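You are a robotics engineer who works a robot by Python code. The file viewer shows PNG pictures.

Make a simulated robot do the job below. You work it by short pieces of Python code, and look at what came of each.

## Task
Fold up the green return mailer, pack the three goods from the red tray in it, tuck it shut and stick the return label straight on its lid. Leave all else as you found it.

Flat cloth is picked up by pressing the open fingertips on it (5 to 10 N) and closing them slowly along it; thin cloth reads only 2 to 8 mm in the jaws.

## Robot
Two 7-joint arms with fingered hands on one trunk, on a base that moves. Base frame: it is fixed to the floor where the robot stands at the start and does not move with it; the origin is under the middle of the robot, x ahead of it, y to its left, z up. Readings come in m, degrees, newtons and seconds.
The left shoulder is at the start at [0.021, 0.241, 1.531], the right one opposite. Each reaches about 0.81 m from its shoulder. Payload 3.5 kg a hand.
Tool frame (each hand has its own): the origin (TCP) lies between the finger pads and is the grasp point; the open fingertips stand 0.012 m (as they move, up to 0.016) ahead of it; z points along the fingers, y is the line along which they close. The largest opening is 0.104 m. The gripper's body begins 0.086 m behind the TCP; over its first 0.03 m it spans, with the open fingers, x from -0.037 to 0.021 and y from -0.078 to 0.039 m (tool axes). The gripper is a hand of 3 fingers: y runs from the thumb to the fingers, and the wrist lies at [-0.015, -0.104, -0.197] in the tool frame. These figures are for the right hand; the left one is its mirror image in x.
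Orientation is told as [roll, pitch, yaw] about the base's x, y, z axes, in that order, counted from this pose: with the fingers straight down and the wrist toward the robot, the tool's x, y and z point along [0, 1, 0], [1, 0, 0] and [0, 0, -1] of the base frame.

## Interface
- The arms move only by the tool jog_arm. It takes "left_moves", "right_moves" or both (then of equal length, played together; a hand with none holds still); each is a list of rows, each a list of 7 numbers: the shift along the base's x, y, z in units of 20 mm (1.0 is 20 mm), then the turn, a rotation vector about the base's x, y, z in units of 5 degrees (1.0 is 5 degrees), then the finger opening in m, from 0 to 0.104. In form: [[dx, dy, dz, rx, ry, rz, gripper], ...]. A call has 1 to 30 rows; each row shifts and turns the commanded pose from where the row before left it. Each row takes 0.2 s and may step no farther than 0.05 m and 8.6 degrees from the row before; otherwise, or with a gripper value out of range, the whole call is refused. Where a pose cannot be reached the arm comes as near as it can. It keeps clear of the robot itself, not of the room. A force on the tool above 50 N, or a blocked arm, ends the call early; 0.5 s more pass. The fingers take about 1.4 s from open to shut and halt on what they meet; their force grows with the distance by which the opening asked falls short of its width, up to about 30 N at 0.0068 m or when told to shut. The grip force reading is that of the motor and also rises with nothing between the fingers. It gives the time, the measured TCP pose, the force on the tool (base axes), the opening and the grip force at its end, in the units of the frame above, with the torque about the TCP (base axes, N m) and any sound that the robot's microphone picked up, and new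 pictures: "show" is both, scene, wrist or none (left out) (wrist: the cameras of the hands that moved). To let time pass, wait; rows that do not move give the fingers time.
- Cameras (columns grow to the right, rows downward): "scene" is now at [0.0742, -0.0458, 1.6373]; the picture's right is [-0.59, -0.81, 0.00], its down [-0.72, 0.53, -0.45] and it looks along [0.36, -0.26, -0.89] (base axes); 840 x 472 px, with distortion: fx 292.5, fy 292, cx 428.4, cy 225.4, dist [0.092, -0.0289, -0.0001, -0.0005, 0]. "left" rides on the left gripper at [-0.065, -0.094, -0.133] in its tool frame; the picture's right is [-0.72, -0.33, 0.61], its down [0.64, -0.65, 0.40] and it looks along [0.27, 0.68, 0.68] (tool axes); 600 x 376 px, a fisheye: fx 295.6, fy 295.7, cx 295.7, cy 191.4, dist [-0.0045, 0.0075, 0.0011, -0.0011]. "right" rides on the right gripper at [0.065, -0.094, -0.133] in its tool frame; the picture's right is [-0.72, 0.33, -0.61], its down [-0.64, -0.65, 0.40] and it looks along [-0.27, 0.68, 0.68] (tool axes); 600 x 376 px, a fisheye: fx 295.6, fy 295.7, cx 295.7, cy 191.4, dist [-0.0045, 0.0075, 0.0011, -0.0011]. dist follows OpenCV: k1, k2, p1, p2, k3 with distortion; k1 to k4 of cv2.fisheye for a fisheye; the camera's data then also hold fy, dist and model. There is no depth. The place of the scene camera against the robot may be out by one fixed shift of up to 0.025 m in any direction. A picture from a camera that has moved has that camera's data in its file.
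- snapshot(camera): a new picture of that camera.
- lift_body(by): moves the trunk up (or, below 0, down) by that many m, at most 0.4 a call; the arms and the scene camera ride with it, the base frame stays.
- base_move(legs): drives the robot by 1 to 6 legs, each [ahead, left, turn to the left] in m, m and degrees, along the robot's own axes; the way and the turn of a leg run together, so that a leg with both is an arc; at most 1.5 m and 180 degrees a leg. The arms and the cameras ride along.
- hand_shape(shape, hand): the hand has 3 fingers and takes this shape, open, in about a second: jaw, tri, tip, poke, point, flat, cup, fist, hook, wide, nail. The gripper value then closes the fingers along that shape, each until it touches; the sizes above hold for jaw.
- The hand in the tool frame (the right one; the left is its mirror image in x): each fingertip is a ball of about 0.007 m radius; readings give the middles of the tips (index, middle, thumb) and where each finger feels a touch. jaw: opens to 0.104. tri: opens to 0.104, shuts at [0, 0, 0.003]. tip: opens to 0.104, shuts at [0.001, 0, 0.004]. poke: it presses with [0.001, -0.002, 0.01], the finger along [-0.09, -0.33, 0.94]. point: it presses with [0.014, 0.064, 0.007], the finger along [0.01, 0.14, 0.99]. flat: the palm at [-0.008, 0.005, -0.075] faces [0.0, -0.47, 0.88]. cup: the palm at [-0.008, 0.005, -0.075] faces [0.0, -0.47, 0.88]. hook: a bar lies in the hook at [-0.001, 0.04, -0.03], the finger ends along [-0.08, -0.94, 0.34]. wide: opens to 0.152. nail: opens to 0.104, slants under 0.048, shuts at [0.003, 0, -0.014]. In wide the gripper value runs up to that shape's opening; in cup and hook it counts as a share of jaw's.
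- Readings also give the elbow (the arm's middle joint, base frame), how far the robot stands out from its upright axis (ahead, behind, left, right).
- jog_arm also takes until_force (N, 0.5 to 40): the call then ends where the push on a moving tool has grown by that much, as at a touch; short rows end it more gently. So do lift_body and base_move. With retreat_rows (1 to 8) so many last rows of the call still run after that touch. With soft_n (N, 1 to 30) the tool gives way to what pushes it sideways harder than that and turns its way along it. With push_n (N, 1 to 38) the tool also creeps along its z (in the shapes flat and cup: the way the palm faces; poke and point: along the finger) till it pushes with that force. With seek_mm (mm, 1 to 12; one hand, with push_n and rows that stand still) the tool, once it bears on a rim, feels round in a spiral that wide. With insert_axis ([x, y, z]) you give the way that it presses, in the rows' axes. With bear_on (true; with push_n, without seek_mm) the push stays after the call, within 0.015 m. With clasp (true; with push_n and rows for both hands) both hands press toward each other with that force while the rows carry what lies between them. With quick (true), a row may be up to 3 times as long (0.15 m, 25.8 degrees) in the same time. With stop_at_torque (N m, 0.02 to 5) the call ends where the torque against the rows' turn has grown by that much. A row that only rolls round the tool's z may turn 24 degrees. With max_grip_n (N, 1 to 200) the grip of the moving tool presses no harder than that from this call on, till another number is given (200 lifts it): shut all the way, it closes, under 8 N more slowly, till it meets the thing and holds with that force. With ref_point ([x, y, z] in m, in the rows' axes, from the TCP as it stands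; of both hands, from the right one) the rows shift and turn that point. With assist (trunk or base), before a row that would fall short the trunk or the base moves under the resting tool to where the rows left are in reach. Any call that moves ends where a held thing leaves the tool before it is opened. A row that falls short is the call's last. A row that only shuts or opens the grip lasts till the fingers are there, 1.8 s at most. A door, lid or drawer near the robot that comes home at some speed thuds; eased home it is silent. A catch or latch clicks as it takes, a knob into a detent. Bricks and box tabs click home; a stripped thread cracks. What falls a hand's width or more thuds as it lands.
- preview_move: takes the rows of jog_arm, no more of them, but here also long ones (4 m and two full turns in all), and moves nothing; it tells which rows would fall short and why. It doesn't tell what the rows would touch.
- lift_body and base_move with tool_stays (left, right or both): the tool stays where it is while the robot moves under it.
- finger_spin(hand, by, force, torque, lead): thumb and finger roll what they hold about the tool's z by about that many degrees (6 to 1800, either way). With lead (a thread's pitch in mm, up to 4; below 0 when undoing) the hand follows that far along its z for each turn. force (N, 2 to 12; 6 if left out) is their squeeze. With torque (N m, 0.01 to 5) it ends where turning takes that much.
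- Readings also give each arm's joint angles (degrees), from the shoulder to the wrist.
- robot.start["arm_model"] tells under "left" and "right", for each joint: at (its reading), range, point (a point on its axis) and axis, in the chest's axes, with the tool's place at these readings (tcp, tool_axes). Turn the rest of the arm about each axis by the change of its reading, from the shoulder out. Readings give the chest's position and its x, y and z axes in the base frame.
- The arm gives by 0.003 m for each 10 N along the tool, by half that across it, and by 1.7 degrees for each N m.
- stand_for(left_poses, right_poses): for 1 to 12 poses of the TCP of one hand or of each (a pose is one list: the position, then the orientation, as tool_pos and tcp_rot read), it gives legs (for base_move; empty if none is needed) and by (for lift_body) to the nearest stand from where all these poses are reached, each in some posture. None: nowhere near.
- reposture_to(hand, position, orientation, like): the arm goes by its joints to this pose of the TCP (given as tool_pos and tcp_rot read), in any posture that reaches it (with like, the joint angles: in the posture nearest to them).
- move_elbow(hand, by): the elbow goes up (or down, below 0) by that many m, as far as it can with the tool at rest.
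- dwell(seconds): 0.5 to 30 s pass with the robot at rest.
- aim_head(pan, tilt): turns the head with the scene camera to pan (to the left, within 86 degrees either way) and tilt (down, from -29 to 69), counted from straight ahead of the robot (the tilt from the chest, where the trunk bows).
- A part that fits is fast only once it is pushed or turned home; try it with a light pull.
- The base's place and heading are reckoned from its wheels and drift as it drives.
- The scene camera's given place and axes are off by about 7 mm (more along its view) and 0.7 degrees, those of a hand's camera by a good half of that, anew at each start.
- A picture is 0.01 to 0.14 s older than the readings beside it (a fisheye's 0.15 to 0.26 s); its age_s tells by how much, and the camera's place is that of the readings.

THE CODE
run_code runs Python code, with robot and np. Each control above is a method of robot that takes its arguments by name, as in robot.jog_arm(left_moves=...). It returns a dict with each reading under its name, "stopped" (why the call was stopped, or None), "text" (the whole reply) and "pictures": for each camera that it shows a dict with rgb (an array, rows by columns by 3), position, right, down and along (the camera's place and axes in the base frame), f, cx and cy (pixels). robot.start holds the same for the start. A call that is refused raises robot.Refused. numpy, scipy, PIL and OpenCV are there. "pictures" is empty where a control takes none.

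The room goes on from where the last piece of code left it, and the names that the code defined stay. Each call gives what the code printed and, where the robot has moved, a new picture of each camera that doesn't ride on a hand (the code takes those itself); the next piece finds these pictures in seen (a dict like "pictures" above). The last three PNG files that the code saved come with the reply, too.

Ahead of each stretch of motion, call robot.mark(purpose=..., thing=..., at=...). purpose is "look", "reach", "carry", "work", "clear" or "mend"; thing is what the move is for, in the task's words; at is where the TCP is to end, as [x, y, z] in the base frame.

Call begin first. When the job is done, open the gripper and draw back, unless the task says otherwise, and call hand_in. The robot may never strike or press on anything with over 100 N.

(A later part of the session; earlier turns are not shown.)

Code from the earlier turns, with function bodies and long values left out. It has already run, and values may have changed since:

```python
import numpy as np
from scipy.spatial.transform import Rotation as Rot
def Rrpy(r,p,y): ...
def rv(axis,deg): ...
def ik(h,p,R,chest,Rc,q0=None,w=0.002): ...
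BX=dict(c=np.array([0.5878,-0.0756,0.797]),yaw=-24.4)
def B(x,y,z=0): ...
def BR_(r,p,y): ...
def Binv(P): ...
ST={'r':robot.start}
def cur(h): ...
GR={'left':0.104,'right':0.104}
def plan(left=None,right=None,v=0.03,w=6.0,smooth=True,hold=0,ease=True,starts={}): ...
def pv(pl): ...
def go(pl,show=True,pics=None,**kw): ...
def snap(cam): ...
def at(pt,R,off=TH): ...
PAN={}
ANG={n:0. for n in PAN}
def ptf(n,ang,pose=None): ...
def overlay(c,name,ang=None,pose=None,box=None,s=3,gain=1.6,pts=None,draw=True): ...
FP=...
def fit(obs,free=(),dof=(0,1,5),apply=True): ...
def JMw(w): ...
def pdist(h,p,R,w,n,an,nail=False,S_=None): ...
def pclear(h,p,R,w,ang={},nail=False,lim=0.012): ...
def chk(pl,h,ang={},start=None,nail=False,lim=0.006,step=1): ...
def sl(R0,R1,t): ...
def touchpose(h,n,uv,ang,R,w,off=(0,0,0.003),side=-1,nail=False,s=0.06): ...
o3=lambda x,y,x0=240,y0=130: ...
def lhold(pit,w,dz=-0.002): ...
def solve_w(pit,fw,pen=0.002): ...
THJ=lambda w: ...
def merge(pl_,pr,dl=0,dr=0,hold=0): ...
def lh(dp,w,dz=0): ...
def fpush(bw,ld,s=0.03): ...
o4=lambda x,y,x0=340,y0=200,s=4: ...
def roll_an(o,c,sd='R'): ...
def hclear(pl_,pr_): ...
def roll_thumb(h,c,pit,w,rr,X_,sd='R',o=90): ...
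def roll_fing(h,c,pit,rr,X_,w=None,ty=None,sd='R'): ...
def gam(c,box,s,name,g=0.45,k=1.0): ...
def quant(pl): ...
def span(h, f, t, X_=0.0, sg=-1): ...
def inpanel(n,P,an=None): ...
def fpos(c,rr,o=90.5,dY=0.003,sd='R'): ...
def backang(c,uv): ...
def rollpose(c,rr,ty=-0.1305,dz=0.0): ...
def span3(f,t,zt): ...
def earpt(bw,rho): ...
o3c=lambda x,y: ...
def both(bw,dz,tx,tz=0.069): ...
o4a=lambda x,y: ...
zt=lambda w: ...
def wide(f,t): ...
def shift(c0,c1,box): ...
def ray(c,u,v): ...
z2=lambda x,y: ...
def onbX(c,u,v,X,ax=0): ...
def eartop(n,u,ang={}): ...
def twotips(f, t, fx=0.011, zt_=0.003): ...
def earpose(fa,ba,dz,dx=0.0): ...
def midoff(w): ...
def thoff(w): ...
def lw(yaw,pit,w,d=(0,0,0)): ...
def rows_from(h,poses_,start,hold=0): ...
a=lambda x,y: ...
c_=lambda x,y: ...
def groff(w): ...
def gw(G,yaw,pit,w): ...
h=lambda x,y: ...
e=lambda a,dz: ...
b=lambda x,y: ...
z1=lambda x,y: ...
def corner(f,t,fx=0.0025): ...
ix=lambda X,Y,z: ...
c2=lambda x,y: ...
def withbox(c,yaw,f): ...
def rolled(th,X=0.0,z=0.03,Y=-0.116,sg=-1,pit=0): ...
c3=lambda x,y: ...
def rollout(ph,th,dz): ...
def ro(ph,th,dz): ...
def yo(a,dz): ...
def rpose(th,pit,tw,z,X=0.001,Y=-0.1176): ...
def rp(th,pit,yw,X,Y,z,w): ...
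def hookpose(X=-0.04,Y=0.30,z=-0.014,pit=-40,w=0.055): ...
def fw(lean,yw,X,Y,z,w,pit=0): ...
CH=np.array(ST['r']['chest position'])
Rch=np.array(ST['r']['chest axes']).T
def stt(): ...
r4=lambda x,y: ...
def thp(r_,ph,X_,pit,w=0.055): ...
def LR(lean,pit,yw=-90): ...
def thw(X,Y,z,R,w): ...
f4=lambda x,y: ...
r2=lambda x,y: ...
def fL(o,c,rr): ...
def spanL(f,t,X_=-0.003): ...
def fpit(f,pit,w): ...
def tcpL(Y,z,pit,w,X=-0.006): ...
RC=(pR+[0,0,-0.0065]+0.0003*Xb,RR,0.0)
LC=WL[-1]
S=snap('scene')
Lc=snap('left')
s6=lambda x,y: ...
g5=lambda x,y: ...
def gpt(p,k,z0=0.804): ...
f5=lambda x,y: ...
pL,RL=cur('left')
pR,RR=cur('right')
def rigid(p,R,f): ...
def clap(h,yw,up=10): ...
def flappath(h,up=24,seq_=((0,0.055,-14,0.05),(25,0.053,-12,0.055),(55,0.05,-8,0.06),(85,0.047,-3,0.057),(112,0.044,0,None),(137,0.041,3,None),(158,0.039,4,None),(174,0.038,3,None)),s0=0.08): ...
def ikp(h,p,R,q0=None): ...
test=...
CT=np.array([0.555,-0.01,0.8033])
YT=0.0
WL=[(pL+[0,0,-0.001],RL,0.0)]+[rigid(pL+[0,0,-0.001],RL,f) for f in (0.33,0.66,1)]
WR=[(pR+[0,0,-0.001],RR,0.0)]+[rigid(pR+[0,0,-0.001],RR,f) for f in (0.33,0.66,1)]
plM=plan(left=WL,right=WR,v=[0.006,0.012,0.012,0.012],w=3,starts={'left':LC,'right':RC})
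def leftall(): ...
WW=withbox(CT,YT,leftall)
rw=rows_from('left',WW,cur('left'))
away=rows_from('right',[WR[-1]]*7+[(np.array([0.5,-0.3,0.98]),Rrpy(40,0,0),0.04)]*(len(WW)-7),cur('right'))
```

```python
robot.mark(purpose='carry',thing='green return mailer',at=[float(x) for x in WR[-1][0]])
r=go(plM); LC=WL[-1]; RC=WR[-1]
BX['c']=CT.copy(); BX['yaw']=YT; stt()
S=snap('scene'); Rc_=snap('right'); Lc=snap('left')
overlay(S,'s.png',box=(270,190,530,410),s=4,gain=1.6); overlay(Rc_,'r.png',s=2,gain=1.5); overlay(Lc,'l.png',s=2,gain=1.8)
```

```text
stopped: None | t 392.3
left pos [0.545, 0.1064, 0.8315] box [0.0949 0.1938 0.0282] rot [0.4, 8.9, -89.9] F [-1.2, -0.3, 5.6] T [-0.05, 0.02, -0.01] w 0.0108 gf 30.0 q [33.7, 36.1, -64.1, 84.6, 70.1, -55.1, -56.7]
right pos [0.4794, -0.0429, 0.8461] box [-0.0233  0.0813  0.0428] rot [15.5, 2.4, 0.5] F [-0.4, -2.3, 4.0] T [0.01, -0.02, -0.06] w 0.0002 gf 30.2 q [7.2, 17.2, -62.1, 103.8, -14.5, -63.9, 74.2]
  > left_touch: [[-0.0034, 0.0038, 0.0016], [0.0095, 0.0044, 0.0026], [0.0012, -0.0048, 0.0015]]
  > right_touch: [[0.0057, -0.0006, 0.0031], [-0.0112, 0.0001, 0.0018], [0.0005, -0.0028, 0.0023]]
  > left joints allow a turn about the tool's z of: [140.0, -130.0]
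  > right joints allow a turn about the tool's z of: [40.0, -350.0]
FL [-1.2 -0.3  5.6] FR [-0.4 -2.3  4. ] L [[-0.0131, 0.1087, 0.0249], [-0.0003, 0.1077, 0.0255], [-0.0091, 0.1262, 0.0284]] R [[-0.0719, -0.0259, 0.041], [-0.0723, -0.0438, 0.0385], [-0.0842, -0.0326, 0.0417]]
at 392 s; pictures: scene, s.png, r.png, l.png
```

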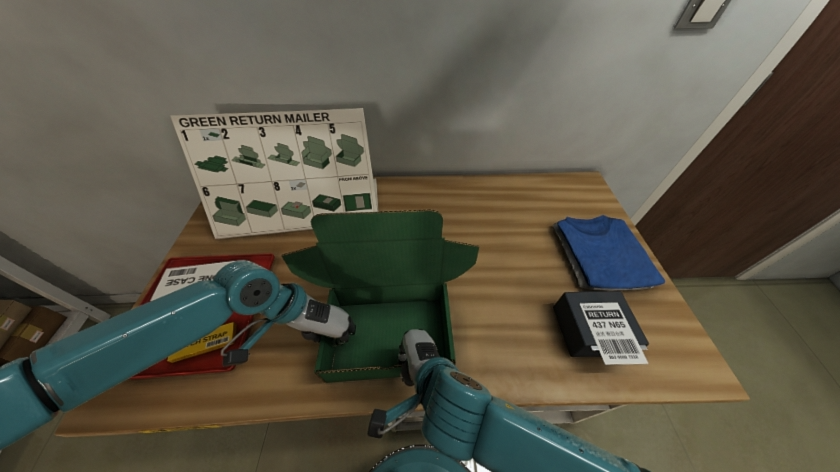

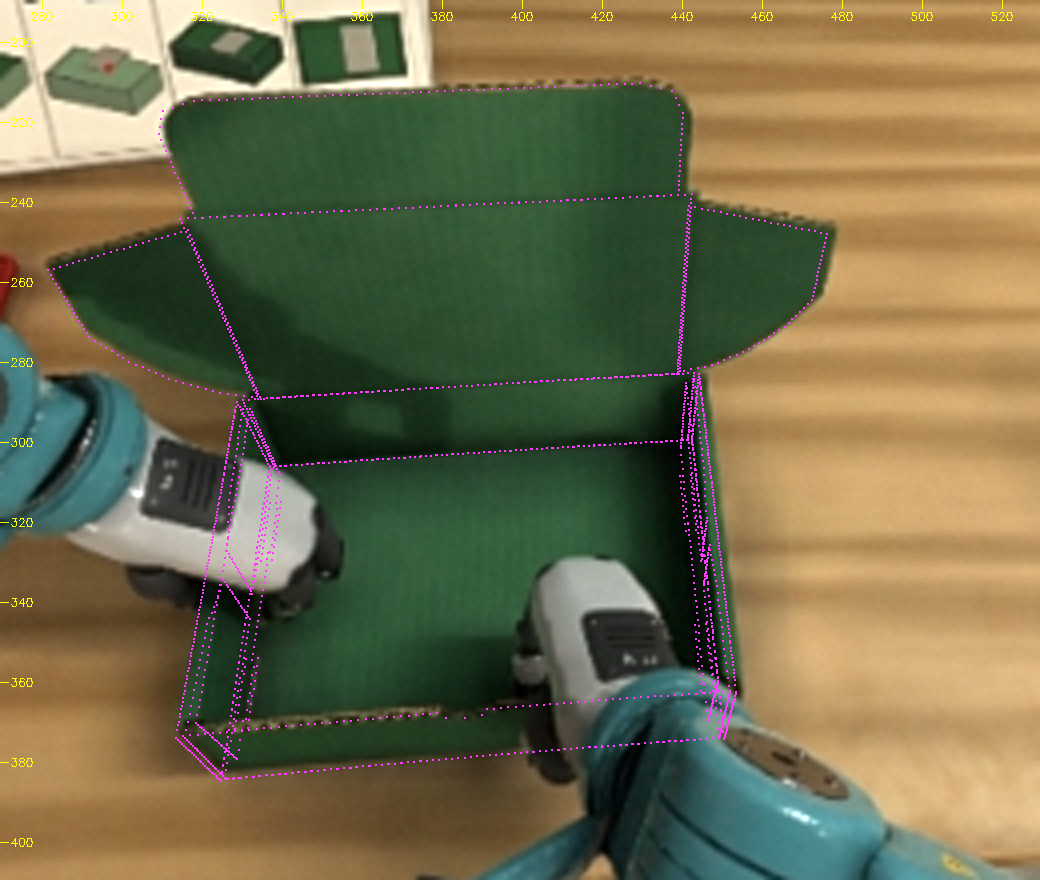

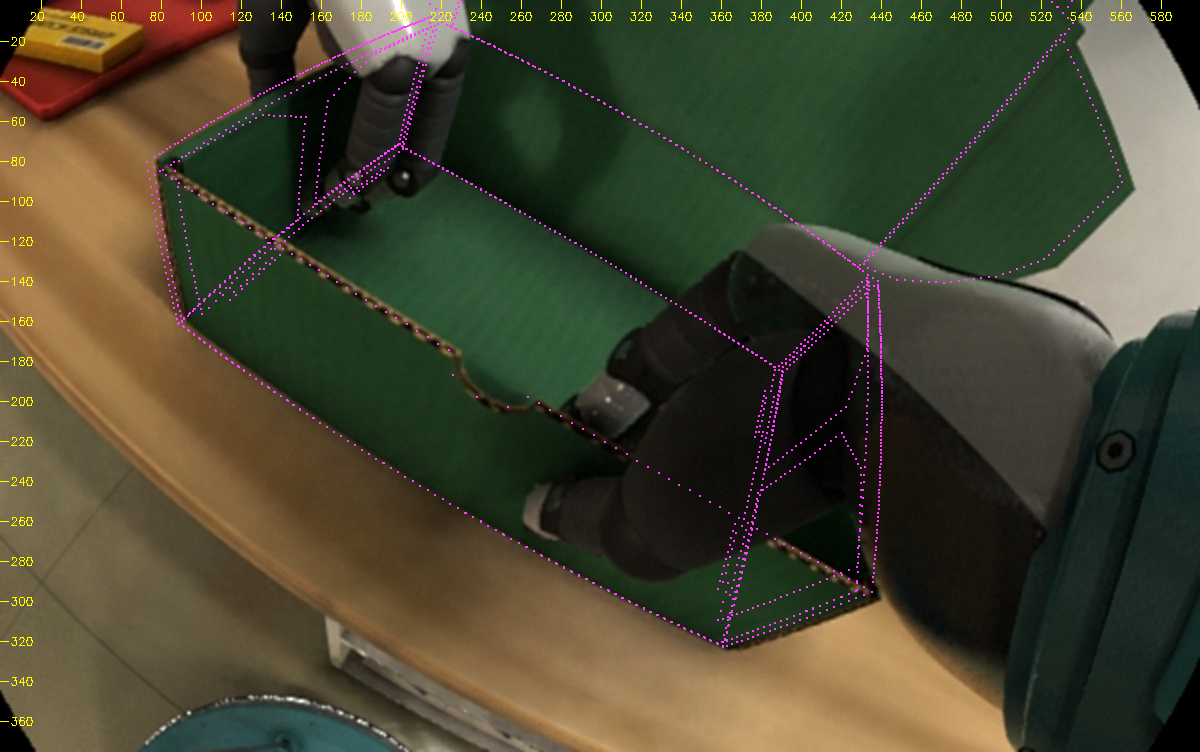

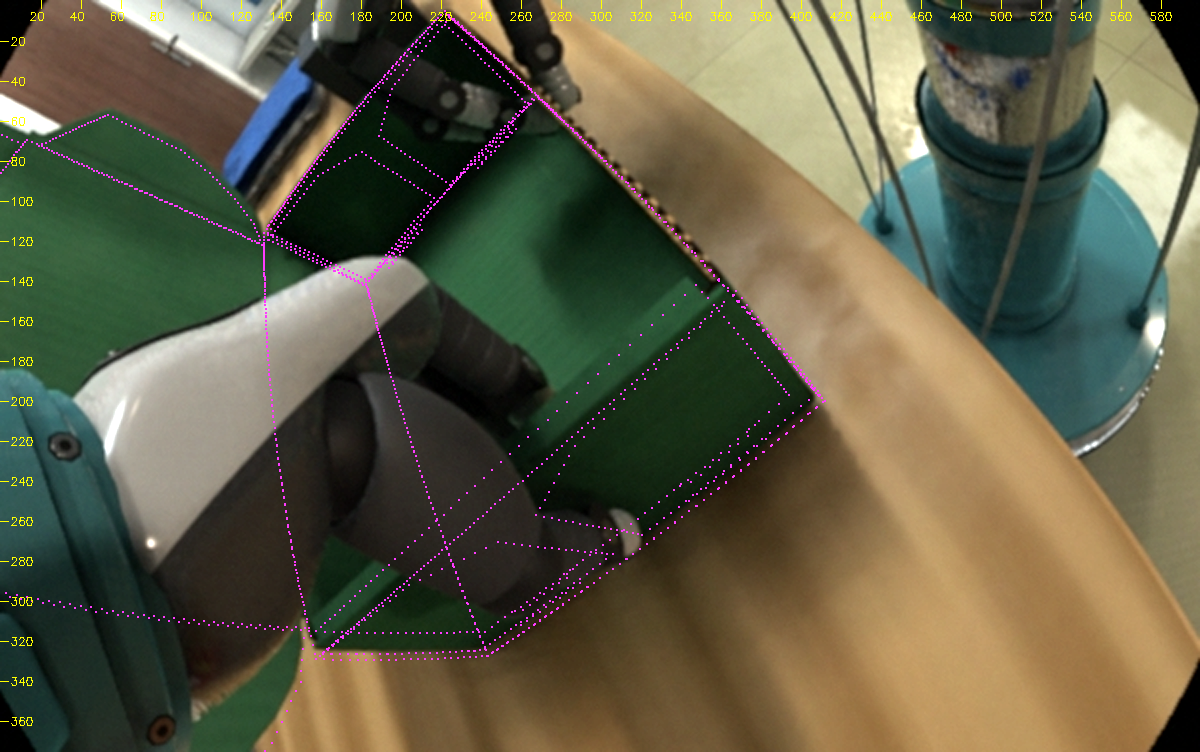

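```python
BX['c']=np.array([0.556,-0.012,0.8033]); ANG.update(flL=0.0,flR=0.0)
Xb=B(1,0,0)-B(0,0,0); Yb=B(0,1,0)-B(0,0,0)
fp=flappath('left'); R0=LC[1]; R1=fp[0][1][1]
print(np.degrees(Rot.from_matrix(R1@R0.T).magnitude()))
Wa=[(LC[0]+[0,0,0.006],R0,0.034),(B(-0.012,0.124,0.095),sl(R0,R1,0.15),0.044),(B(0.02,0.205,0.145),sl(R0,R1,0.6),0.05),(B(0.09,0.212,0.16),sl(R0,R1,0.92),0.05),(fp[0][1][0]+0.012*Xb+0.018*Yb,R1,0.05),(fp[0][1][0]+0.004*Xb,R1,0.05)]
plL=plan(left=Wa,v=[0.002,0.02,0.028,0.024,0.016,0.009],w=7,starts={'left':LC})
chk(plL,'left',start=LC,lim=0.008)
RC2=(RC[0]+[0,0,-0.0085],RC[1],0.0); plR=plan(right=[RC2],v=0.003,starts={'right':RC})
pl=quant(merge(plL,plR)); pv(pl)
```

```text
101.90721067257518
   0 [-0.01   0.121  0.026] 0.005 {'feL': (0.0005, 50), 'beL': (0.0023, 60), 'outL': (-0.0014, 40), 'inL': (-0.007, 50), 'table': 0.016}
   1 [-0.01   0.121  0.027] 0.016 {'feL': (0.0059, 50), 'beL': (0.007, 60), 'outL': (0.004, 40), 'inL': (-0.0016, 50), 'table': 0.017}
   2 [-0.01   0.121  0.029] 0.027 {'inL': (0.0038, 50), 'table': 0.018}
   3 [-0.01   0.121  0.035] 0.035 {'inL': (0.0074, 60)}
   4 [-0.011  0.121  0.054] 0.038 {'inL': (0.0079, 60)}
   5 [-0.012  0.123  0.079] 0.041 {'inL': (0.0076, 60)}
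   23 [0.133 0.163 0.157] 0.05 {'flL': (0.0068, 39)}
   24 [0.13  0.159 0.157] 0.05 {'flL': (0.0025, 38)}
25 rows: every row is in reach
left fingertips at the last pose, as now bent (base frame): [[0.692, 0.142, 0.962], [0.694, 0.148, 0.95], [0.675, 0.149, 0.958]]
right fingertips at the last pose, as now bent (base frame): [[0.483, -0.035, 0.834], [0.483, -0.052, 0.831], [0.471, -0.041, 0.834]]
at 392 s; pictures: scene
```

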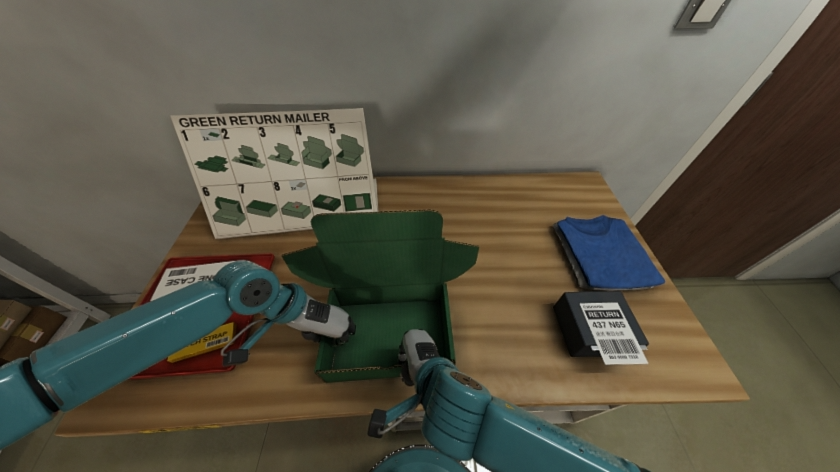

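```python
Wa[0]=(Wa[0][0]-0.002*Yb,)+Wa[0][1:]; Wa[1]=(Wa[1][0]-0.002*Yb,)+Wa[1][1:]
plL=plan(left=Wa,v=[0.002,0.02,0.028,0.024,0.016,0.009],w=7,starts={'left':LC}); pl=quant(merge(plL,plR))
robot.mark(purpose='reach',thing='left flap of the lid of the green return mailer',at=[float(x) for x in Wa[-1][0]])
r=go(pl); LC=Wa[-1]; RC=RC2; stt()
S=snap('scene'); Rc_=snap('right'); Lc=snap('left')
overlay(S,'s.png',box=(230,190,530,410),s=4,gain=1.6); overlay(Rc_,'r.png',s=2,gain=1.5); overlay(Lc,'l.png',s=2,gain=1.6)
```

```text
stopped: None | t 397.9
left pos [0.6857, 0.1461, 0.96] box [0.1297 0.1581 0.1567] rot [-65.4, -0.1, -14.1] F [0.2, 0.1, 0.1] T [0.0, 0.02, -0.01] w 0.0496 gf 0.2 q [35.6, 32.5, -38.3, 47.5, 127.7, -59.0, -29.1]
right pos [0.4801, -0.0416, 0.8459] box [-0.0759 -0.0296  0.0426] rot [15.9, 2.3, 0.6] F [-4.5, -5.9, 21.2] T [0.0, 0.03, -0.02] w 0.0004 gf 30.0 q [7.2, 17.1, -62.0, 103.4, -14.5, -63.2, 74.3]
  > right_touch: [[0.0062, -0.0004, 0.0029], [-0.0116, -0.0009, 0.0015], [0.0001, -0.0042, 0.0022]]
  > left joints allow a turn about the tool's z of: [10.0, -110.0]
  > right joints allow a turn about the tool's z of: [40.0, -350.0]
FL [0.2 0.1 0.1] FR [-4.5 -5.9 21.2] L [[0.16, 0.145, 0.1594], [0.1609, 0.1526, 0.1453], [0.0966, 0.1639, 0.1557]] R [[-0.0722, -0.0236, 0.0415], [-0.0724, -0.0398, 0.0391], [-0.0845, -0.0293, 0.0415]]
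at 398 s; pictures: scene, s.png, r.png, l.png
```

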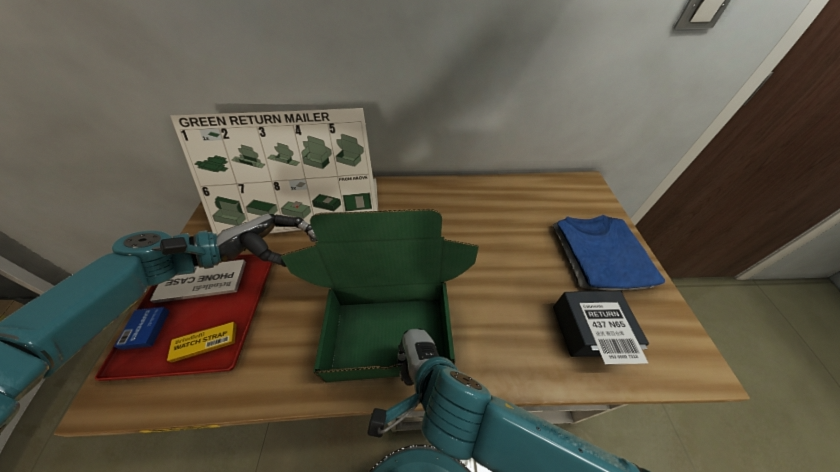

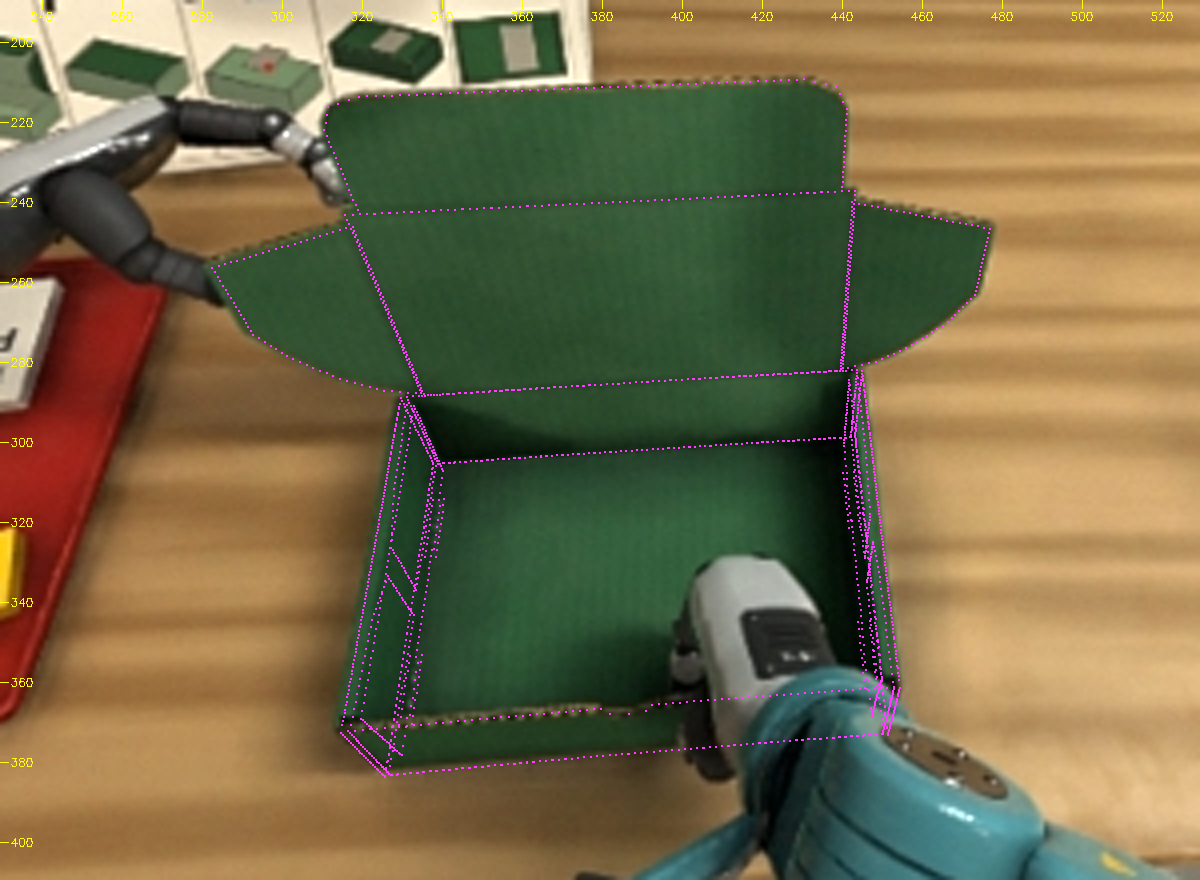

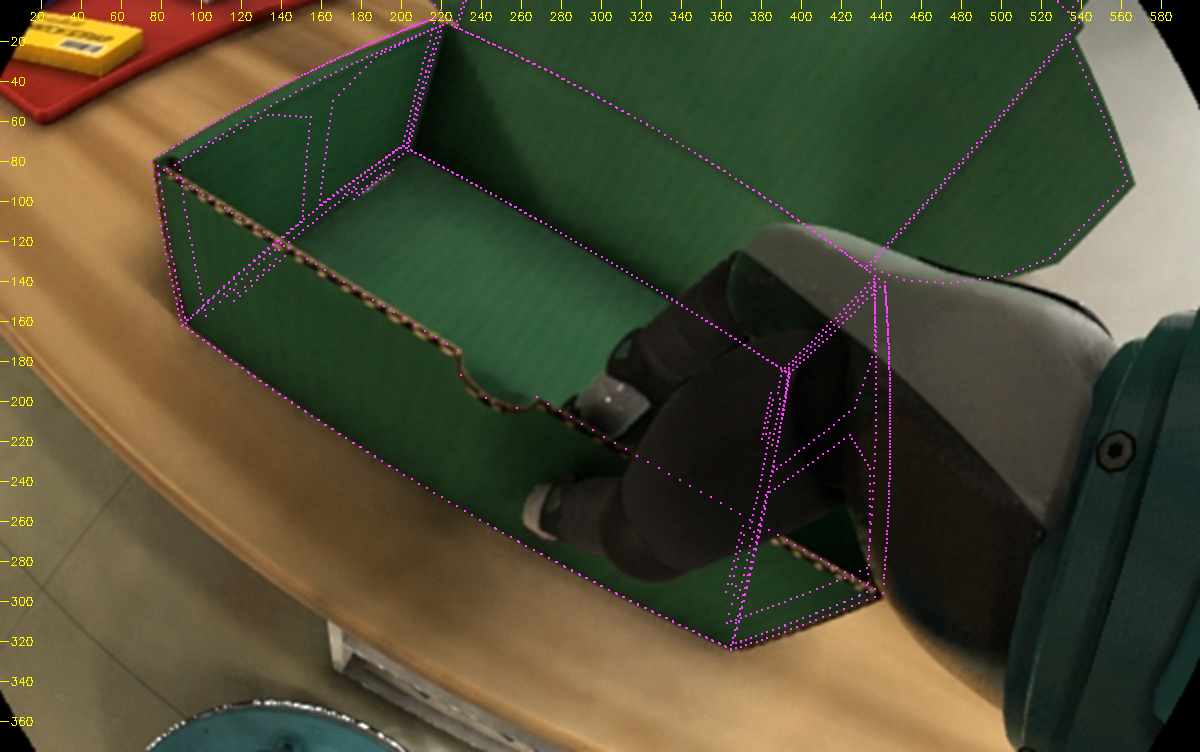

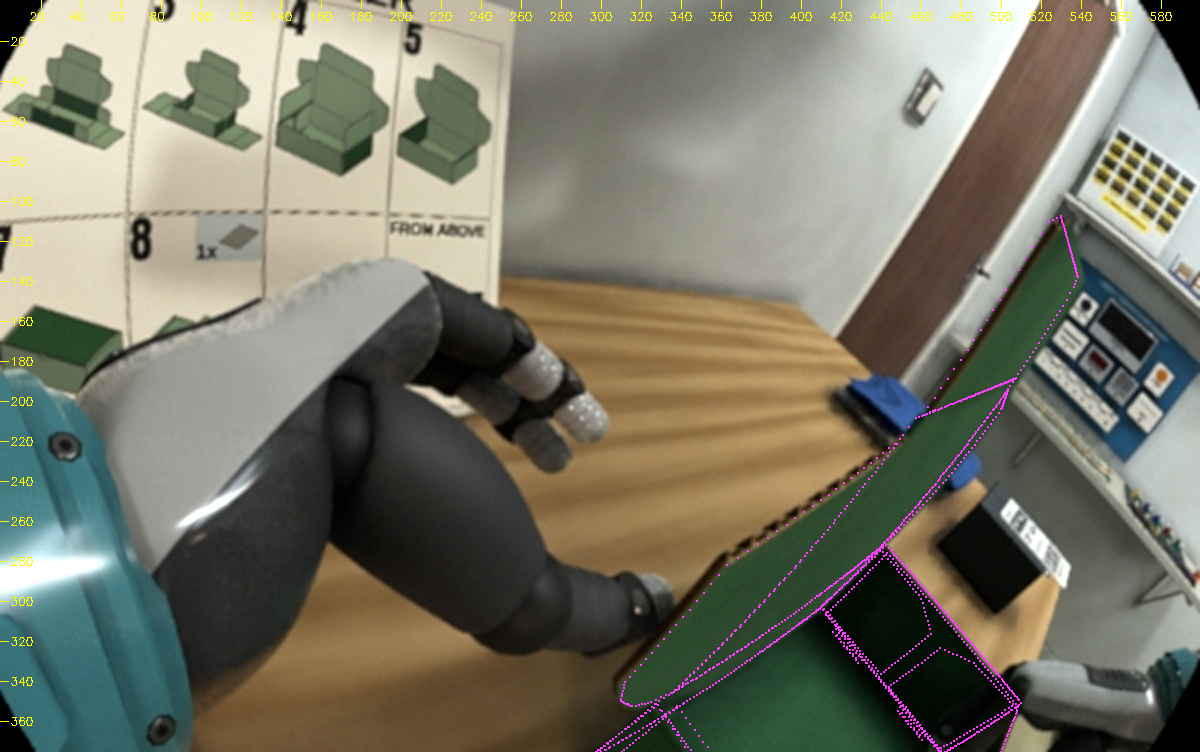

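```python
Wf=[x[1] for x in fp[1:4]]
pl=quant(plan(left=Wf,v=0.009,w=4,starts={'left':LC},hold=2))
robot.mark(purpose='work',thing='left flap of the lid of the green return mailer',at=[float(x) for x in fp[-1][1][0]])
r=go(pl); LC=Wf[-1]; stt()
S=snap('scene'); Rc_=snap('right'); Lc=snap('left'); ANG.update(flL=85)
overlay(S,'s.png',box=(230,190,530,410),s=4,gain=1.6); overlay(Lc,'l.png',s=2,gain=1.6)
```

```text
stopped: None | t 400.4
left pos [0.6305, 0.112, 0.9639] box [0.0745 0.124  0.1606] rot [-65.8, -0.2, -3.2] F [4.9, 1.8, 1.8] T [0.03, 0.08, -0.13] w 0.056 gf 0.1 q [15.1, 42.5, -35.9, 83.1, 125.0, -30.8, -16.6]
right pos [0.4787, -0.0403, 0.8454] box [-0.0773 -0.0283  0.0421] rot [15.8, 2.3, 0.7] F [-7.6, -5.7, 21.1] T [-0.01, 0.04, -0.01] w 0.0005 gf 29.9 q [7.1, 17.1, -62.1, 103.4, -14.5, -63.2, 74.3]
  > left_mean force: [3.99, 1.86, 2.2]
  > left_touch: [-, -, [0.0052, -0.0419, 0.004]]
  > right_mean force: [-7.83, -6.03, 21.64]
  > right_touch: [[0.0058, -0.0006, 0.0023], [-0.0116, -0.0015, 0.0018], [0.0, -0.004, 0.0021]]
  > left joints allow a turn about the tool's z of: [60.0, -10.0]
FL [4.  1.9 2.2] FR [-7.8 -6.  21.6] L [[0.1095, 0.1158, 0.1651], [0.1094, 0.1244, 0.1499], [0.0378, 0.1231, 0.1598]] R [[-0.0752, -0.0216, 0.0411], [-0.0737, -0.0386, 0.0379], [-0.087, -0.0275, 0.0401]]
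at 400 s; pictures: scene, s.png, l.png
```

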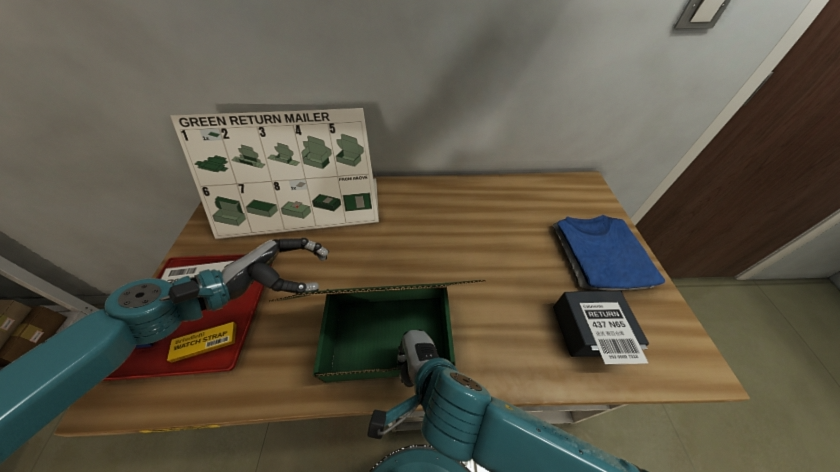

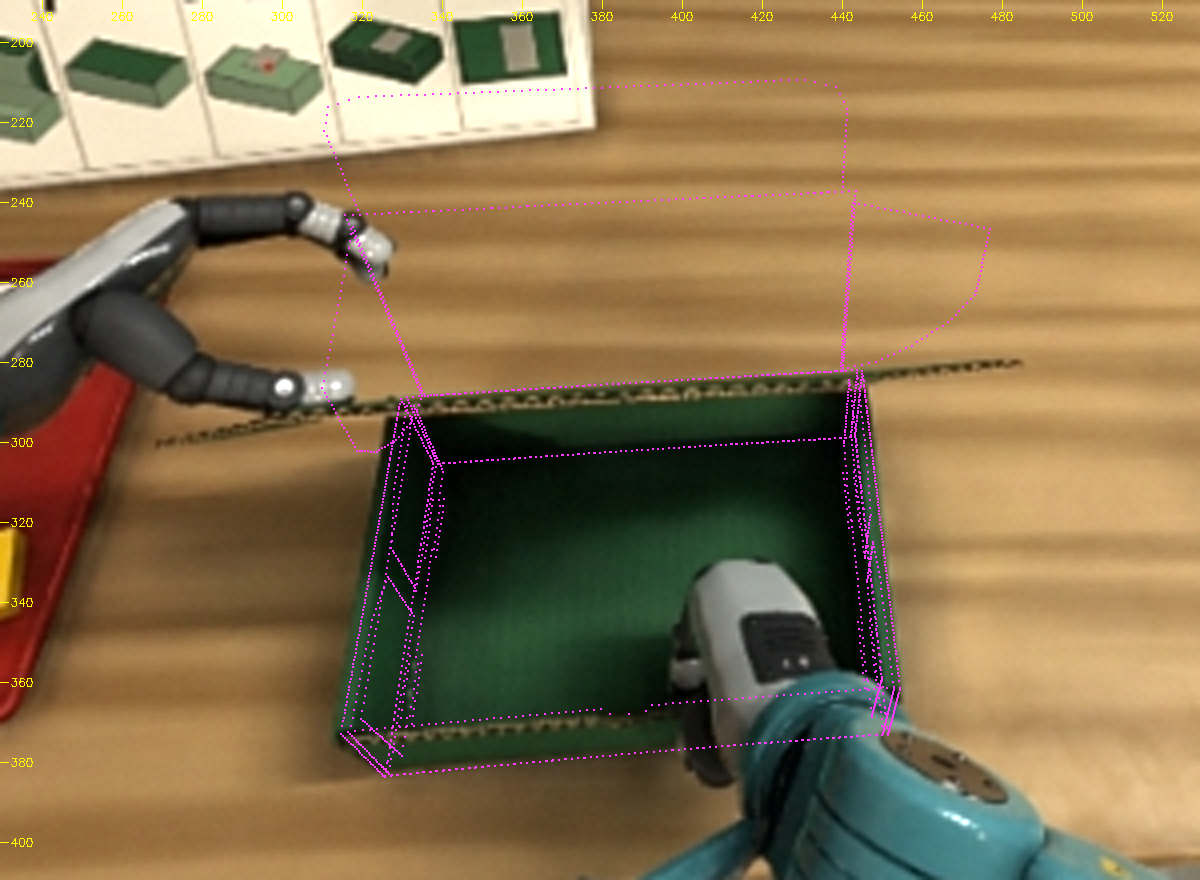

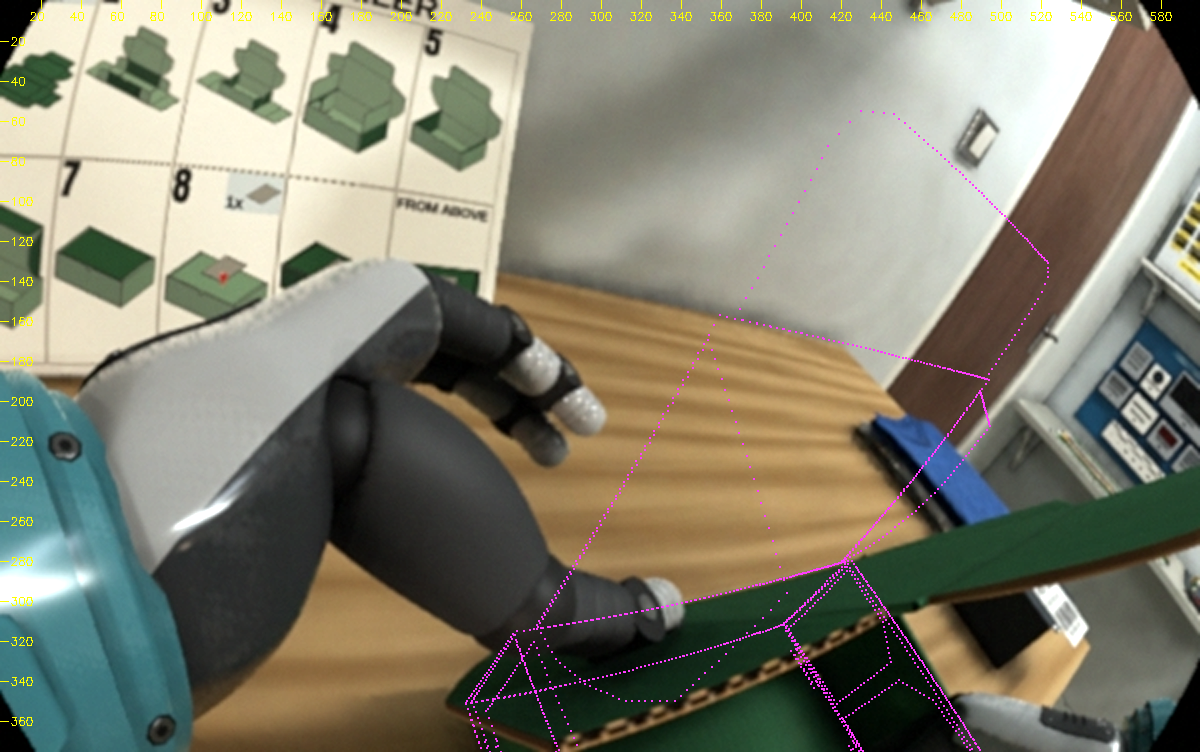

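```python
def thL(X,Y,z,yw,w,up=24): R=clap('left',yw,up); return (at(B(X,Y,z),R,THJ(w)),R,w)
Wf=[thL(0.052,0.15,0.157,0,0.057),thL(0.06,0.175,0.153,2,0.052),thL(0.052,0.192,0.150,5,0.046),thL(0.042,0.19,0.149,7,0.046)]
pl=quant(plan(left=Wf,v=[0.008,0.007,0.007,0.007],w=4,starts={'left':LC},hold=1))
robot.mark(purpose='mend',thing='left flap of the lid of the green return mailer',at=[float(x) for x in Wf[-1][0]])
r=go(pl); LC=Wf[-1]; stt()
S=snap('scene'); Rc_=snap('right'); Lc=snap('left'); ANG.update(flL=8,lid=8,back=91)
overlay(S,'s.png',box=(230,190,530,410),s=4,gain=1.6); overlay(Lc,'l.png',s=2,gain=1.6); overlay(Rc_,'r.png',s=2,gain=1.6)
```

```text
stopped: None | t 403.8
left pos [0.6269, 0.185, 0.9514] box [0.0709 0.197  0.1481] rot [-65.5, -0.2, 7.0] F [-1.1, -1.0, -0.3] T [-0.02, 0.01, 0.0] w 0.0466 gf 0.0 q [5.2, 45.2, -25.8, 83.0, 131.5, -28.2, -22.6]
right pos [0.4817, -0.042, 0.8455] box [-0.0743 -0.03    0.0422] rot [15.9, 2.3, 0.6] F [-2.4, -4.5, 19.3] T [-0.01, 0.1, -0.02] w 0.0005 gf 30.1 q [7.3, 17.0, -62.0, 102.9, -14.4, -62.9, 74.3]
  > right_touch: [[0.0052, -0.0007, 0.0031], [-0.011, -0.0015, 0.0003], [-0.0007, -0.0034, 0.0024]]
  > left joints allow a turn about the tool's z of: [60.0, -20.0]
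FL [-1.1 -1.  -0.3] FR [-2.4 -4.5 19.3] L [[0.1012, 0.1946, 0.1525], [0.0995, 0.2028, 0.1369], [0.0408, 0.1907, 0.1465]] R [[-0.0712, -0.0238, 0.0413], [-0.0708, -0.0403, 0.038], [-0.084, -0.0292, 0.0402]]
at 404 s; pictures: scene, s.png, l.png, r.png
```

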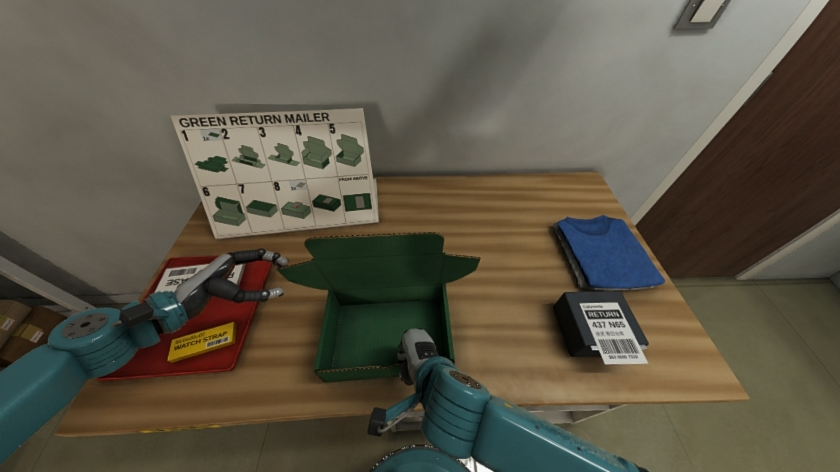

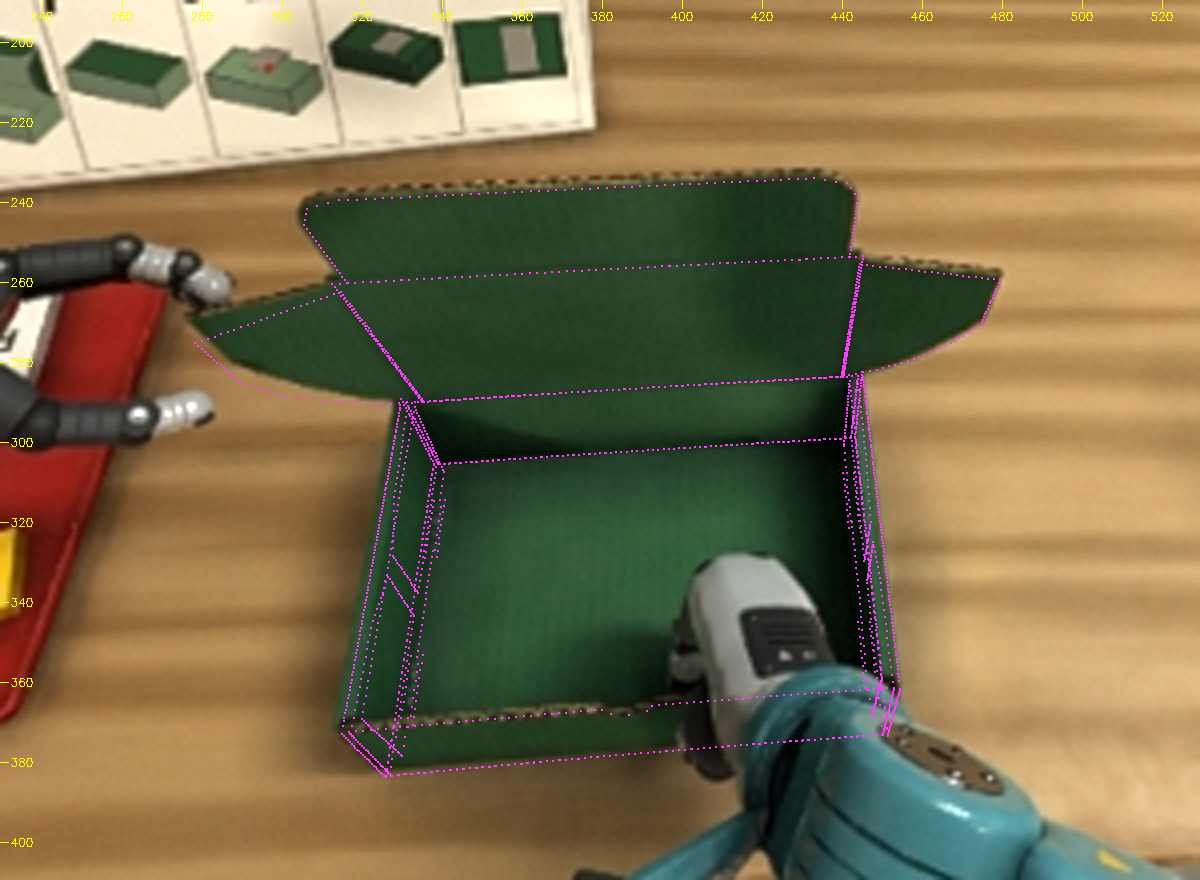

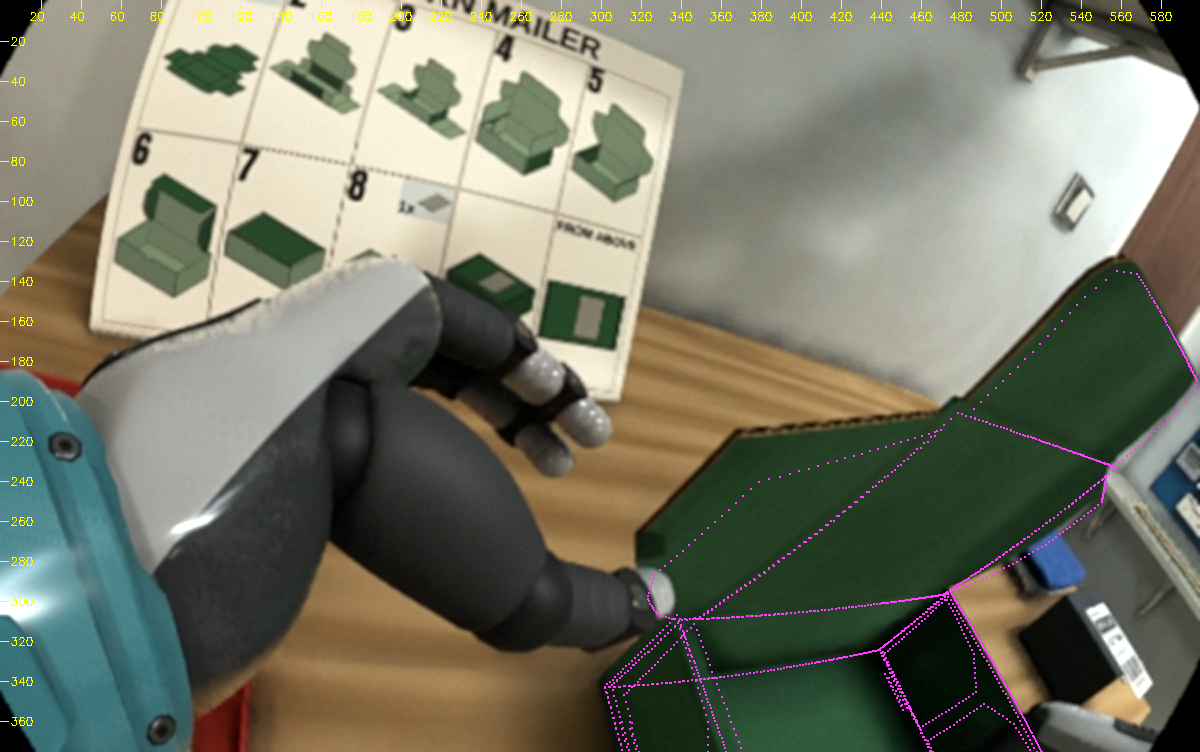

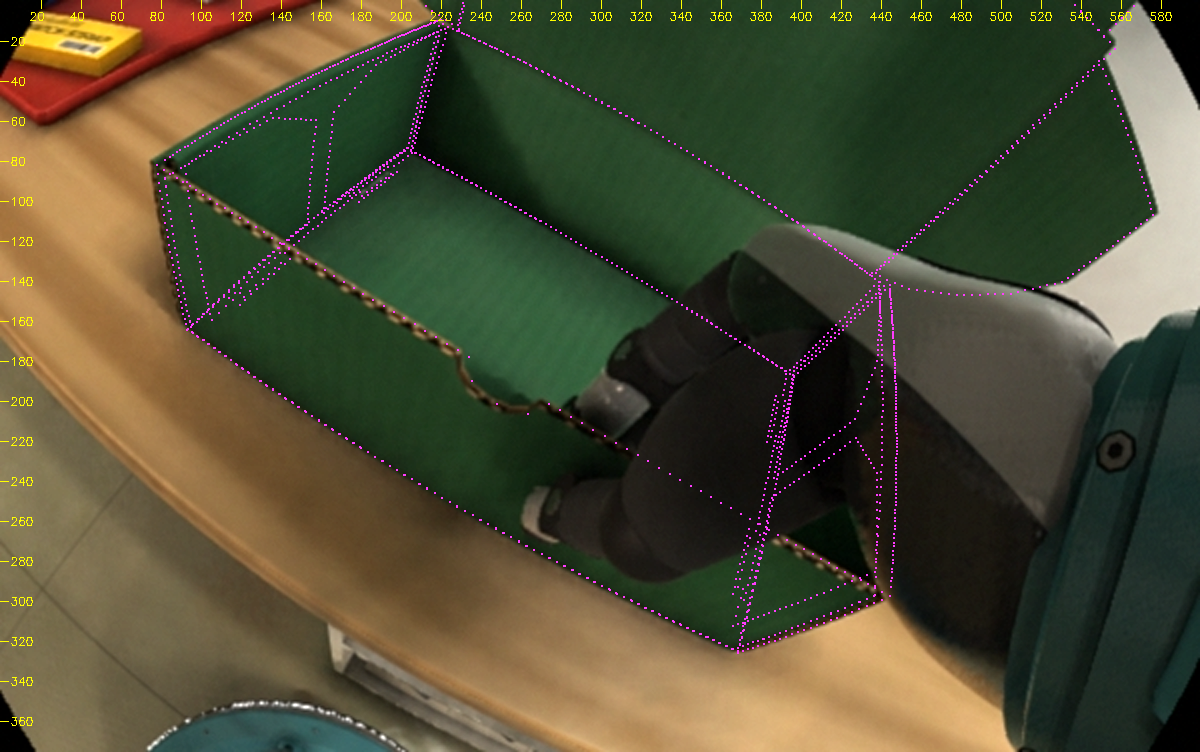

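```python
f4=lambda x,y:(x/4+230-0.5,y/4+190-0.5)
FP['tcL']=('lid',0.305,0.11); FP['tcR']=('lid',0.305,-0.11)
fit([(S,'ftL',*f4(188,318)),(S,'ftR',*f4(1003,271)),(S,'tcL',*f4(330,277)),(S,'tcR',*f4(863,251)),(Lc,'ftL',*r2(738,433)),(Lc,'tcL',*r2(955,397)),(Rc_,'ftR',*r2(1157,213)),(Rc_,'FR',*r2(738,651)),(Rc_,'ofL',*r2(152,162)),(S,'ofL',*f4(340,727)),(S,'obR',*f4(864,372))],free=['lid','flL','flR'],dof=(0,1,5))
def flappath2(h,seq_,s0=0.072,up=24):
    sd='L' if h=='left' else 'R'; sg=1 if h=='left' else -1; out=[]
    for ps,ld,d_,yw,w in seq_:
        an={**ANG,'fl'+sd:ps,'lid':ld}; Rp,t=ptf('fl'+sd,an); R=clap(h,yw,up)
        if w==0: p=t+Rp@np.array([0.155+s0,sg*(0.11+d_),-0.00125])-R@np.array([0,0,0.003])
        else:
            of=JMw(w)*([-1,1,1] if h=='left' else 1); p=t+Rp@np.array([0.155+s0,sg*(0.11+d_),-0.0025-0.007])-R@of
            for _ in range(5):
                dd=pdist(h,p,R,w,'fl'+sd,an)[41:].min(); p=p+Rp[:,2]*dd
        out.append((ps,ld,(p,R,w)))
    return out
l0=ANG['lid']; p0=ANG['flL']
fp=flappath2('left',[(p0,l0,0.048,8,0),(12,l0+2,0.048,16,0),(30,l0+1,0.048,24,0),(48,l0,0.048,32,0),(68,l0-1,0.046,36,0.03),(88,l0-2,0.045,38,0.05),(105,l0-3,0.043,40,0.055),(118,l0-3,0.042,40,0.055)])
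for ps,ld,(p,R,w) in fp: print(round(ps),np.round(Binv(p),3),w,ikp('left',p,R),pclear('left',p,R,w,{'flL':ps,'lid':ld},lim=0.008),hclear((p,R,w),(*cur('right'),0.0)))
Wa=[(fp[0][2][0]+0.012*Yb,fp[0][2][1],0.03),(fp[0][2][0],fp[0][2][1],0.012)]
pl=quant(plan(left=Wa,v=[0.008,0.005],starts={'left':LC})); chk(pl,'left',start=LC,lim=0.004); pl['left_moves']+=[[0]*6+[0.0]]
pv(plan(left=Wa+[x[2] for x in fp],v=0.02))
```

```text
pose [-0.0001  0.0004  0.      0.      0.     -0.2454] {'lid': np.float64(6.7), 'flL': np.float64(-1.5), 'flR': np.float64(0.6)}
res [[2.1, -1.7], [-0.4, 1.2], [1.3, -0.5], [-0.9, -0.3], [0.0, 0.4], [-1.4, 3.2], [-1.2, -0.1], [-1.1, 0.3], [2.1, 0.6], [-0.1, 1.4], [-0.5, 0.0]]
{'c': array([ 0.5559, -0.0116,  0.8033]), 'yaw': np.float64(-0.2454130840146316)}
-1 [0.07  0.161 0.149] 0 ([6, 44, -30, 88, 129, -21, -19], np.float64(0.0)) {'flL': (-0.0035, 60)} 0.211
12 [0.056 0.16  0.147] 0 ([-1, 45, -29, 95, 131, -8, -20], np.float64(0.0)) {'flL': (-0.0033, 60)} 0.203
30 [0.043 0.155 0.145] 0 ([-7, 43, -29, 102, 132, 4, -23], np.float64(0.0)) {'flL': (-0.0025, 40)} 0.193
48 [0.032 0.145 0.144] 0 ([-13, 39, -27, 107, 133, 14, -28], np.float64(0.0)) {'flL': (-0.0028, 40)} 0.16
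68 [0.011 0.126 0.148] 0.03 ([-18, 33, -27, 111, 130, 20, -32], np.float64(0.0)) {'flL': (-0.0, 50)} 0.129
88 [-0.001  0.105  0.148] 0.05 ([-20, 29, -27, 113, 128, 23, -34], np.float64(0.0)) {'flL': (-0.0, 50)} 0.103
105 [-0.001  0.09   0.149] 0.055 ([-20, 25, -28, 113, 126, 25, -36], np.float64(0.0)) {'flL': (0.0, 50)} 0.086
118 [0.001 0.081 0.149] 0.055 ([-20, 24, -29, 113, 126, 26, -37], np.float64(0.0)) {'flL': (0.0, 50)} 0.079
   5 [0.07  0.162 0.149] 0.015 {'flL': (0.0039, 60)}
   6 [0.07  0.161 0.149] 0.012 {'flL': (0.0024, 60)}
11 rows: every row is in reach
left fingertips at the last pose, as now bent (base frame): [[0.584, 0.083, 0.957], [0.579, 0.089, 0.942], [0.535, 0.046, 0.952]]
at 404 s; pictures: scene
```

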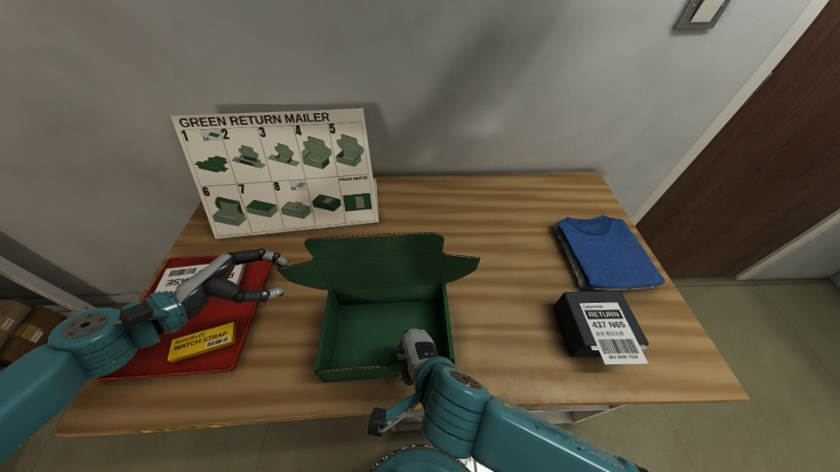

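```python
Wf=[x[2] for x in fp[1:4]]
pl2=plan(left=Wf,v=0.006,w=3.5,starts={'left':fp[0][2]},hold=1)
pl['left_moves']+=pl2['left_moves']
robot.mark(purpose='work',thing='left flap of the lid of the green return mailer',at=[float(x) for x in fp[-1][2][0]])
r=go(pl,max_grip_n=20); LC=Wf[-1]; stt()
S=snap('scene'); Rc_=snap('right'); Lc=snap('left'); ANG.update(flL=48)
overlay(S,'s.png',box=(230,190,530,410),s=4,gain=1.6); overlay(Lc,'l.png',s=2,gain=1.6); overlay(Rc_,'r.png',s=2,gain=1.6)
```

```text
stopped: None | t 408.1
left pos [0.5865, 0.1368, 0.9464] box [0.0299 0.1485 0.1431] rot [-65.9, 0.0, 32.1] F [2.2, 4.0, 0.9] T [0.01, -0.07, 0.06] w 0.0058 gf 20.0 q [-11.3, 41.2, -30.2, 106.8, 127.8, 16.1, -20.6]
right pos [0.4816, -0.0419, 0.8453] box [-0.0742 -0.0306  0.042 ] rot [15.8, 2.3, 0.6] F [-1.6, -4.2, 18.7] T [0.03, 0.09, -0.01] w 0.0005 gf 30.1 q [7.2, 17.0, -62.0, 102.9, -14.5, -62.9, 74.3]
  > left_touch: [[-0.0037, 0.0032, 0.0029], [0.0116, 0.0042, 0.0039], [0.0001, -0.001, -0.0003]]
  > right_touch: [[0.0058, -0.0009, 0.0031], [-0.0108, -0.0008, 0.0007], [0.0005, -0.0033, 0.0017]]
  > left joints allow a turn about the tool's z of: [0.0, -30.0]
FL [2.2 4.  0.9] FR [-1.6 -4.2 18.7] L [[0.0379, 0.1483, 0.1466], [0.0366, 0.155, 0.1316], [0.0247, 0.1433, 0.1421]] R [[-0.0711, -0.0245, 0.0411], [-0.0706, -0.041, 0.0378], [-0.0839, -0.0299, 0.04]]
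at 408 s; pictures: scene, s.png, l.png, r.png
```

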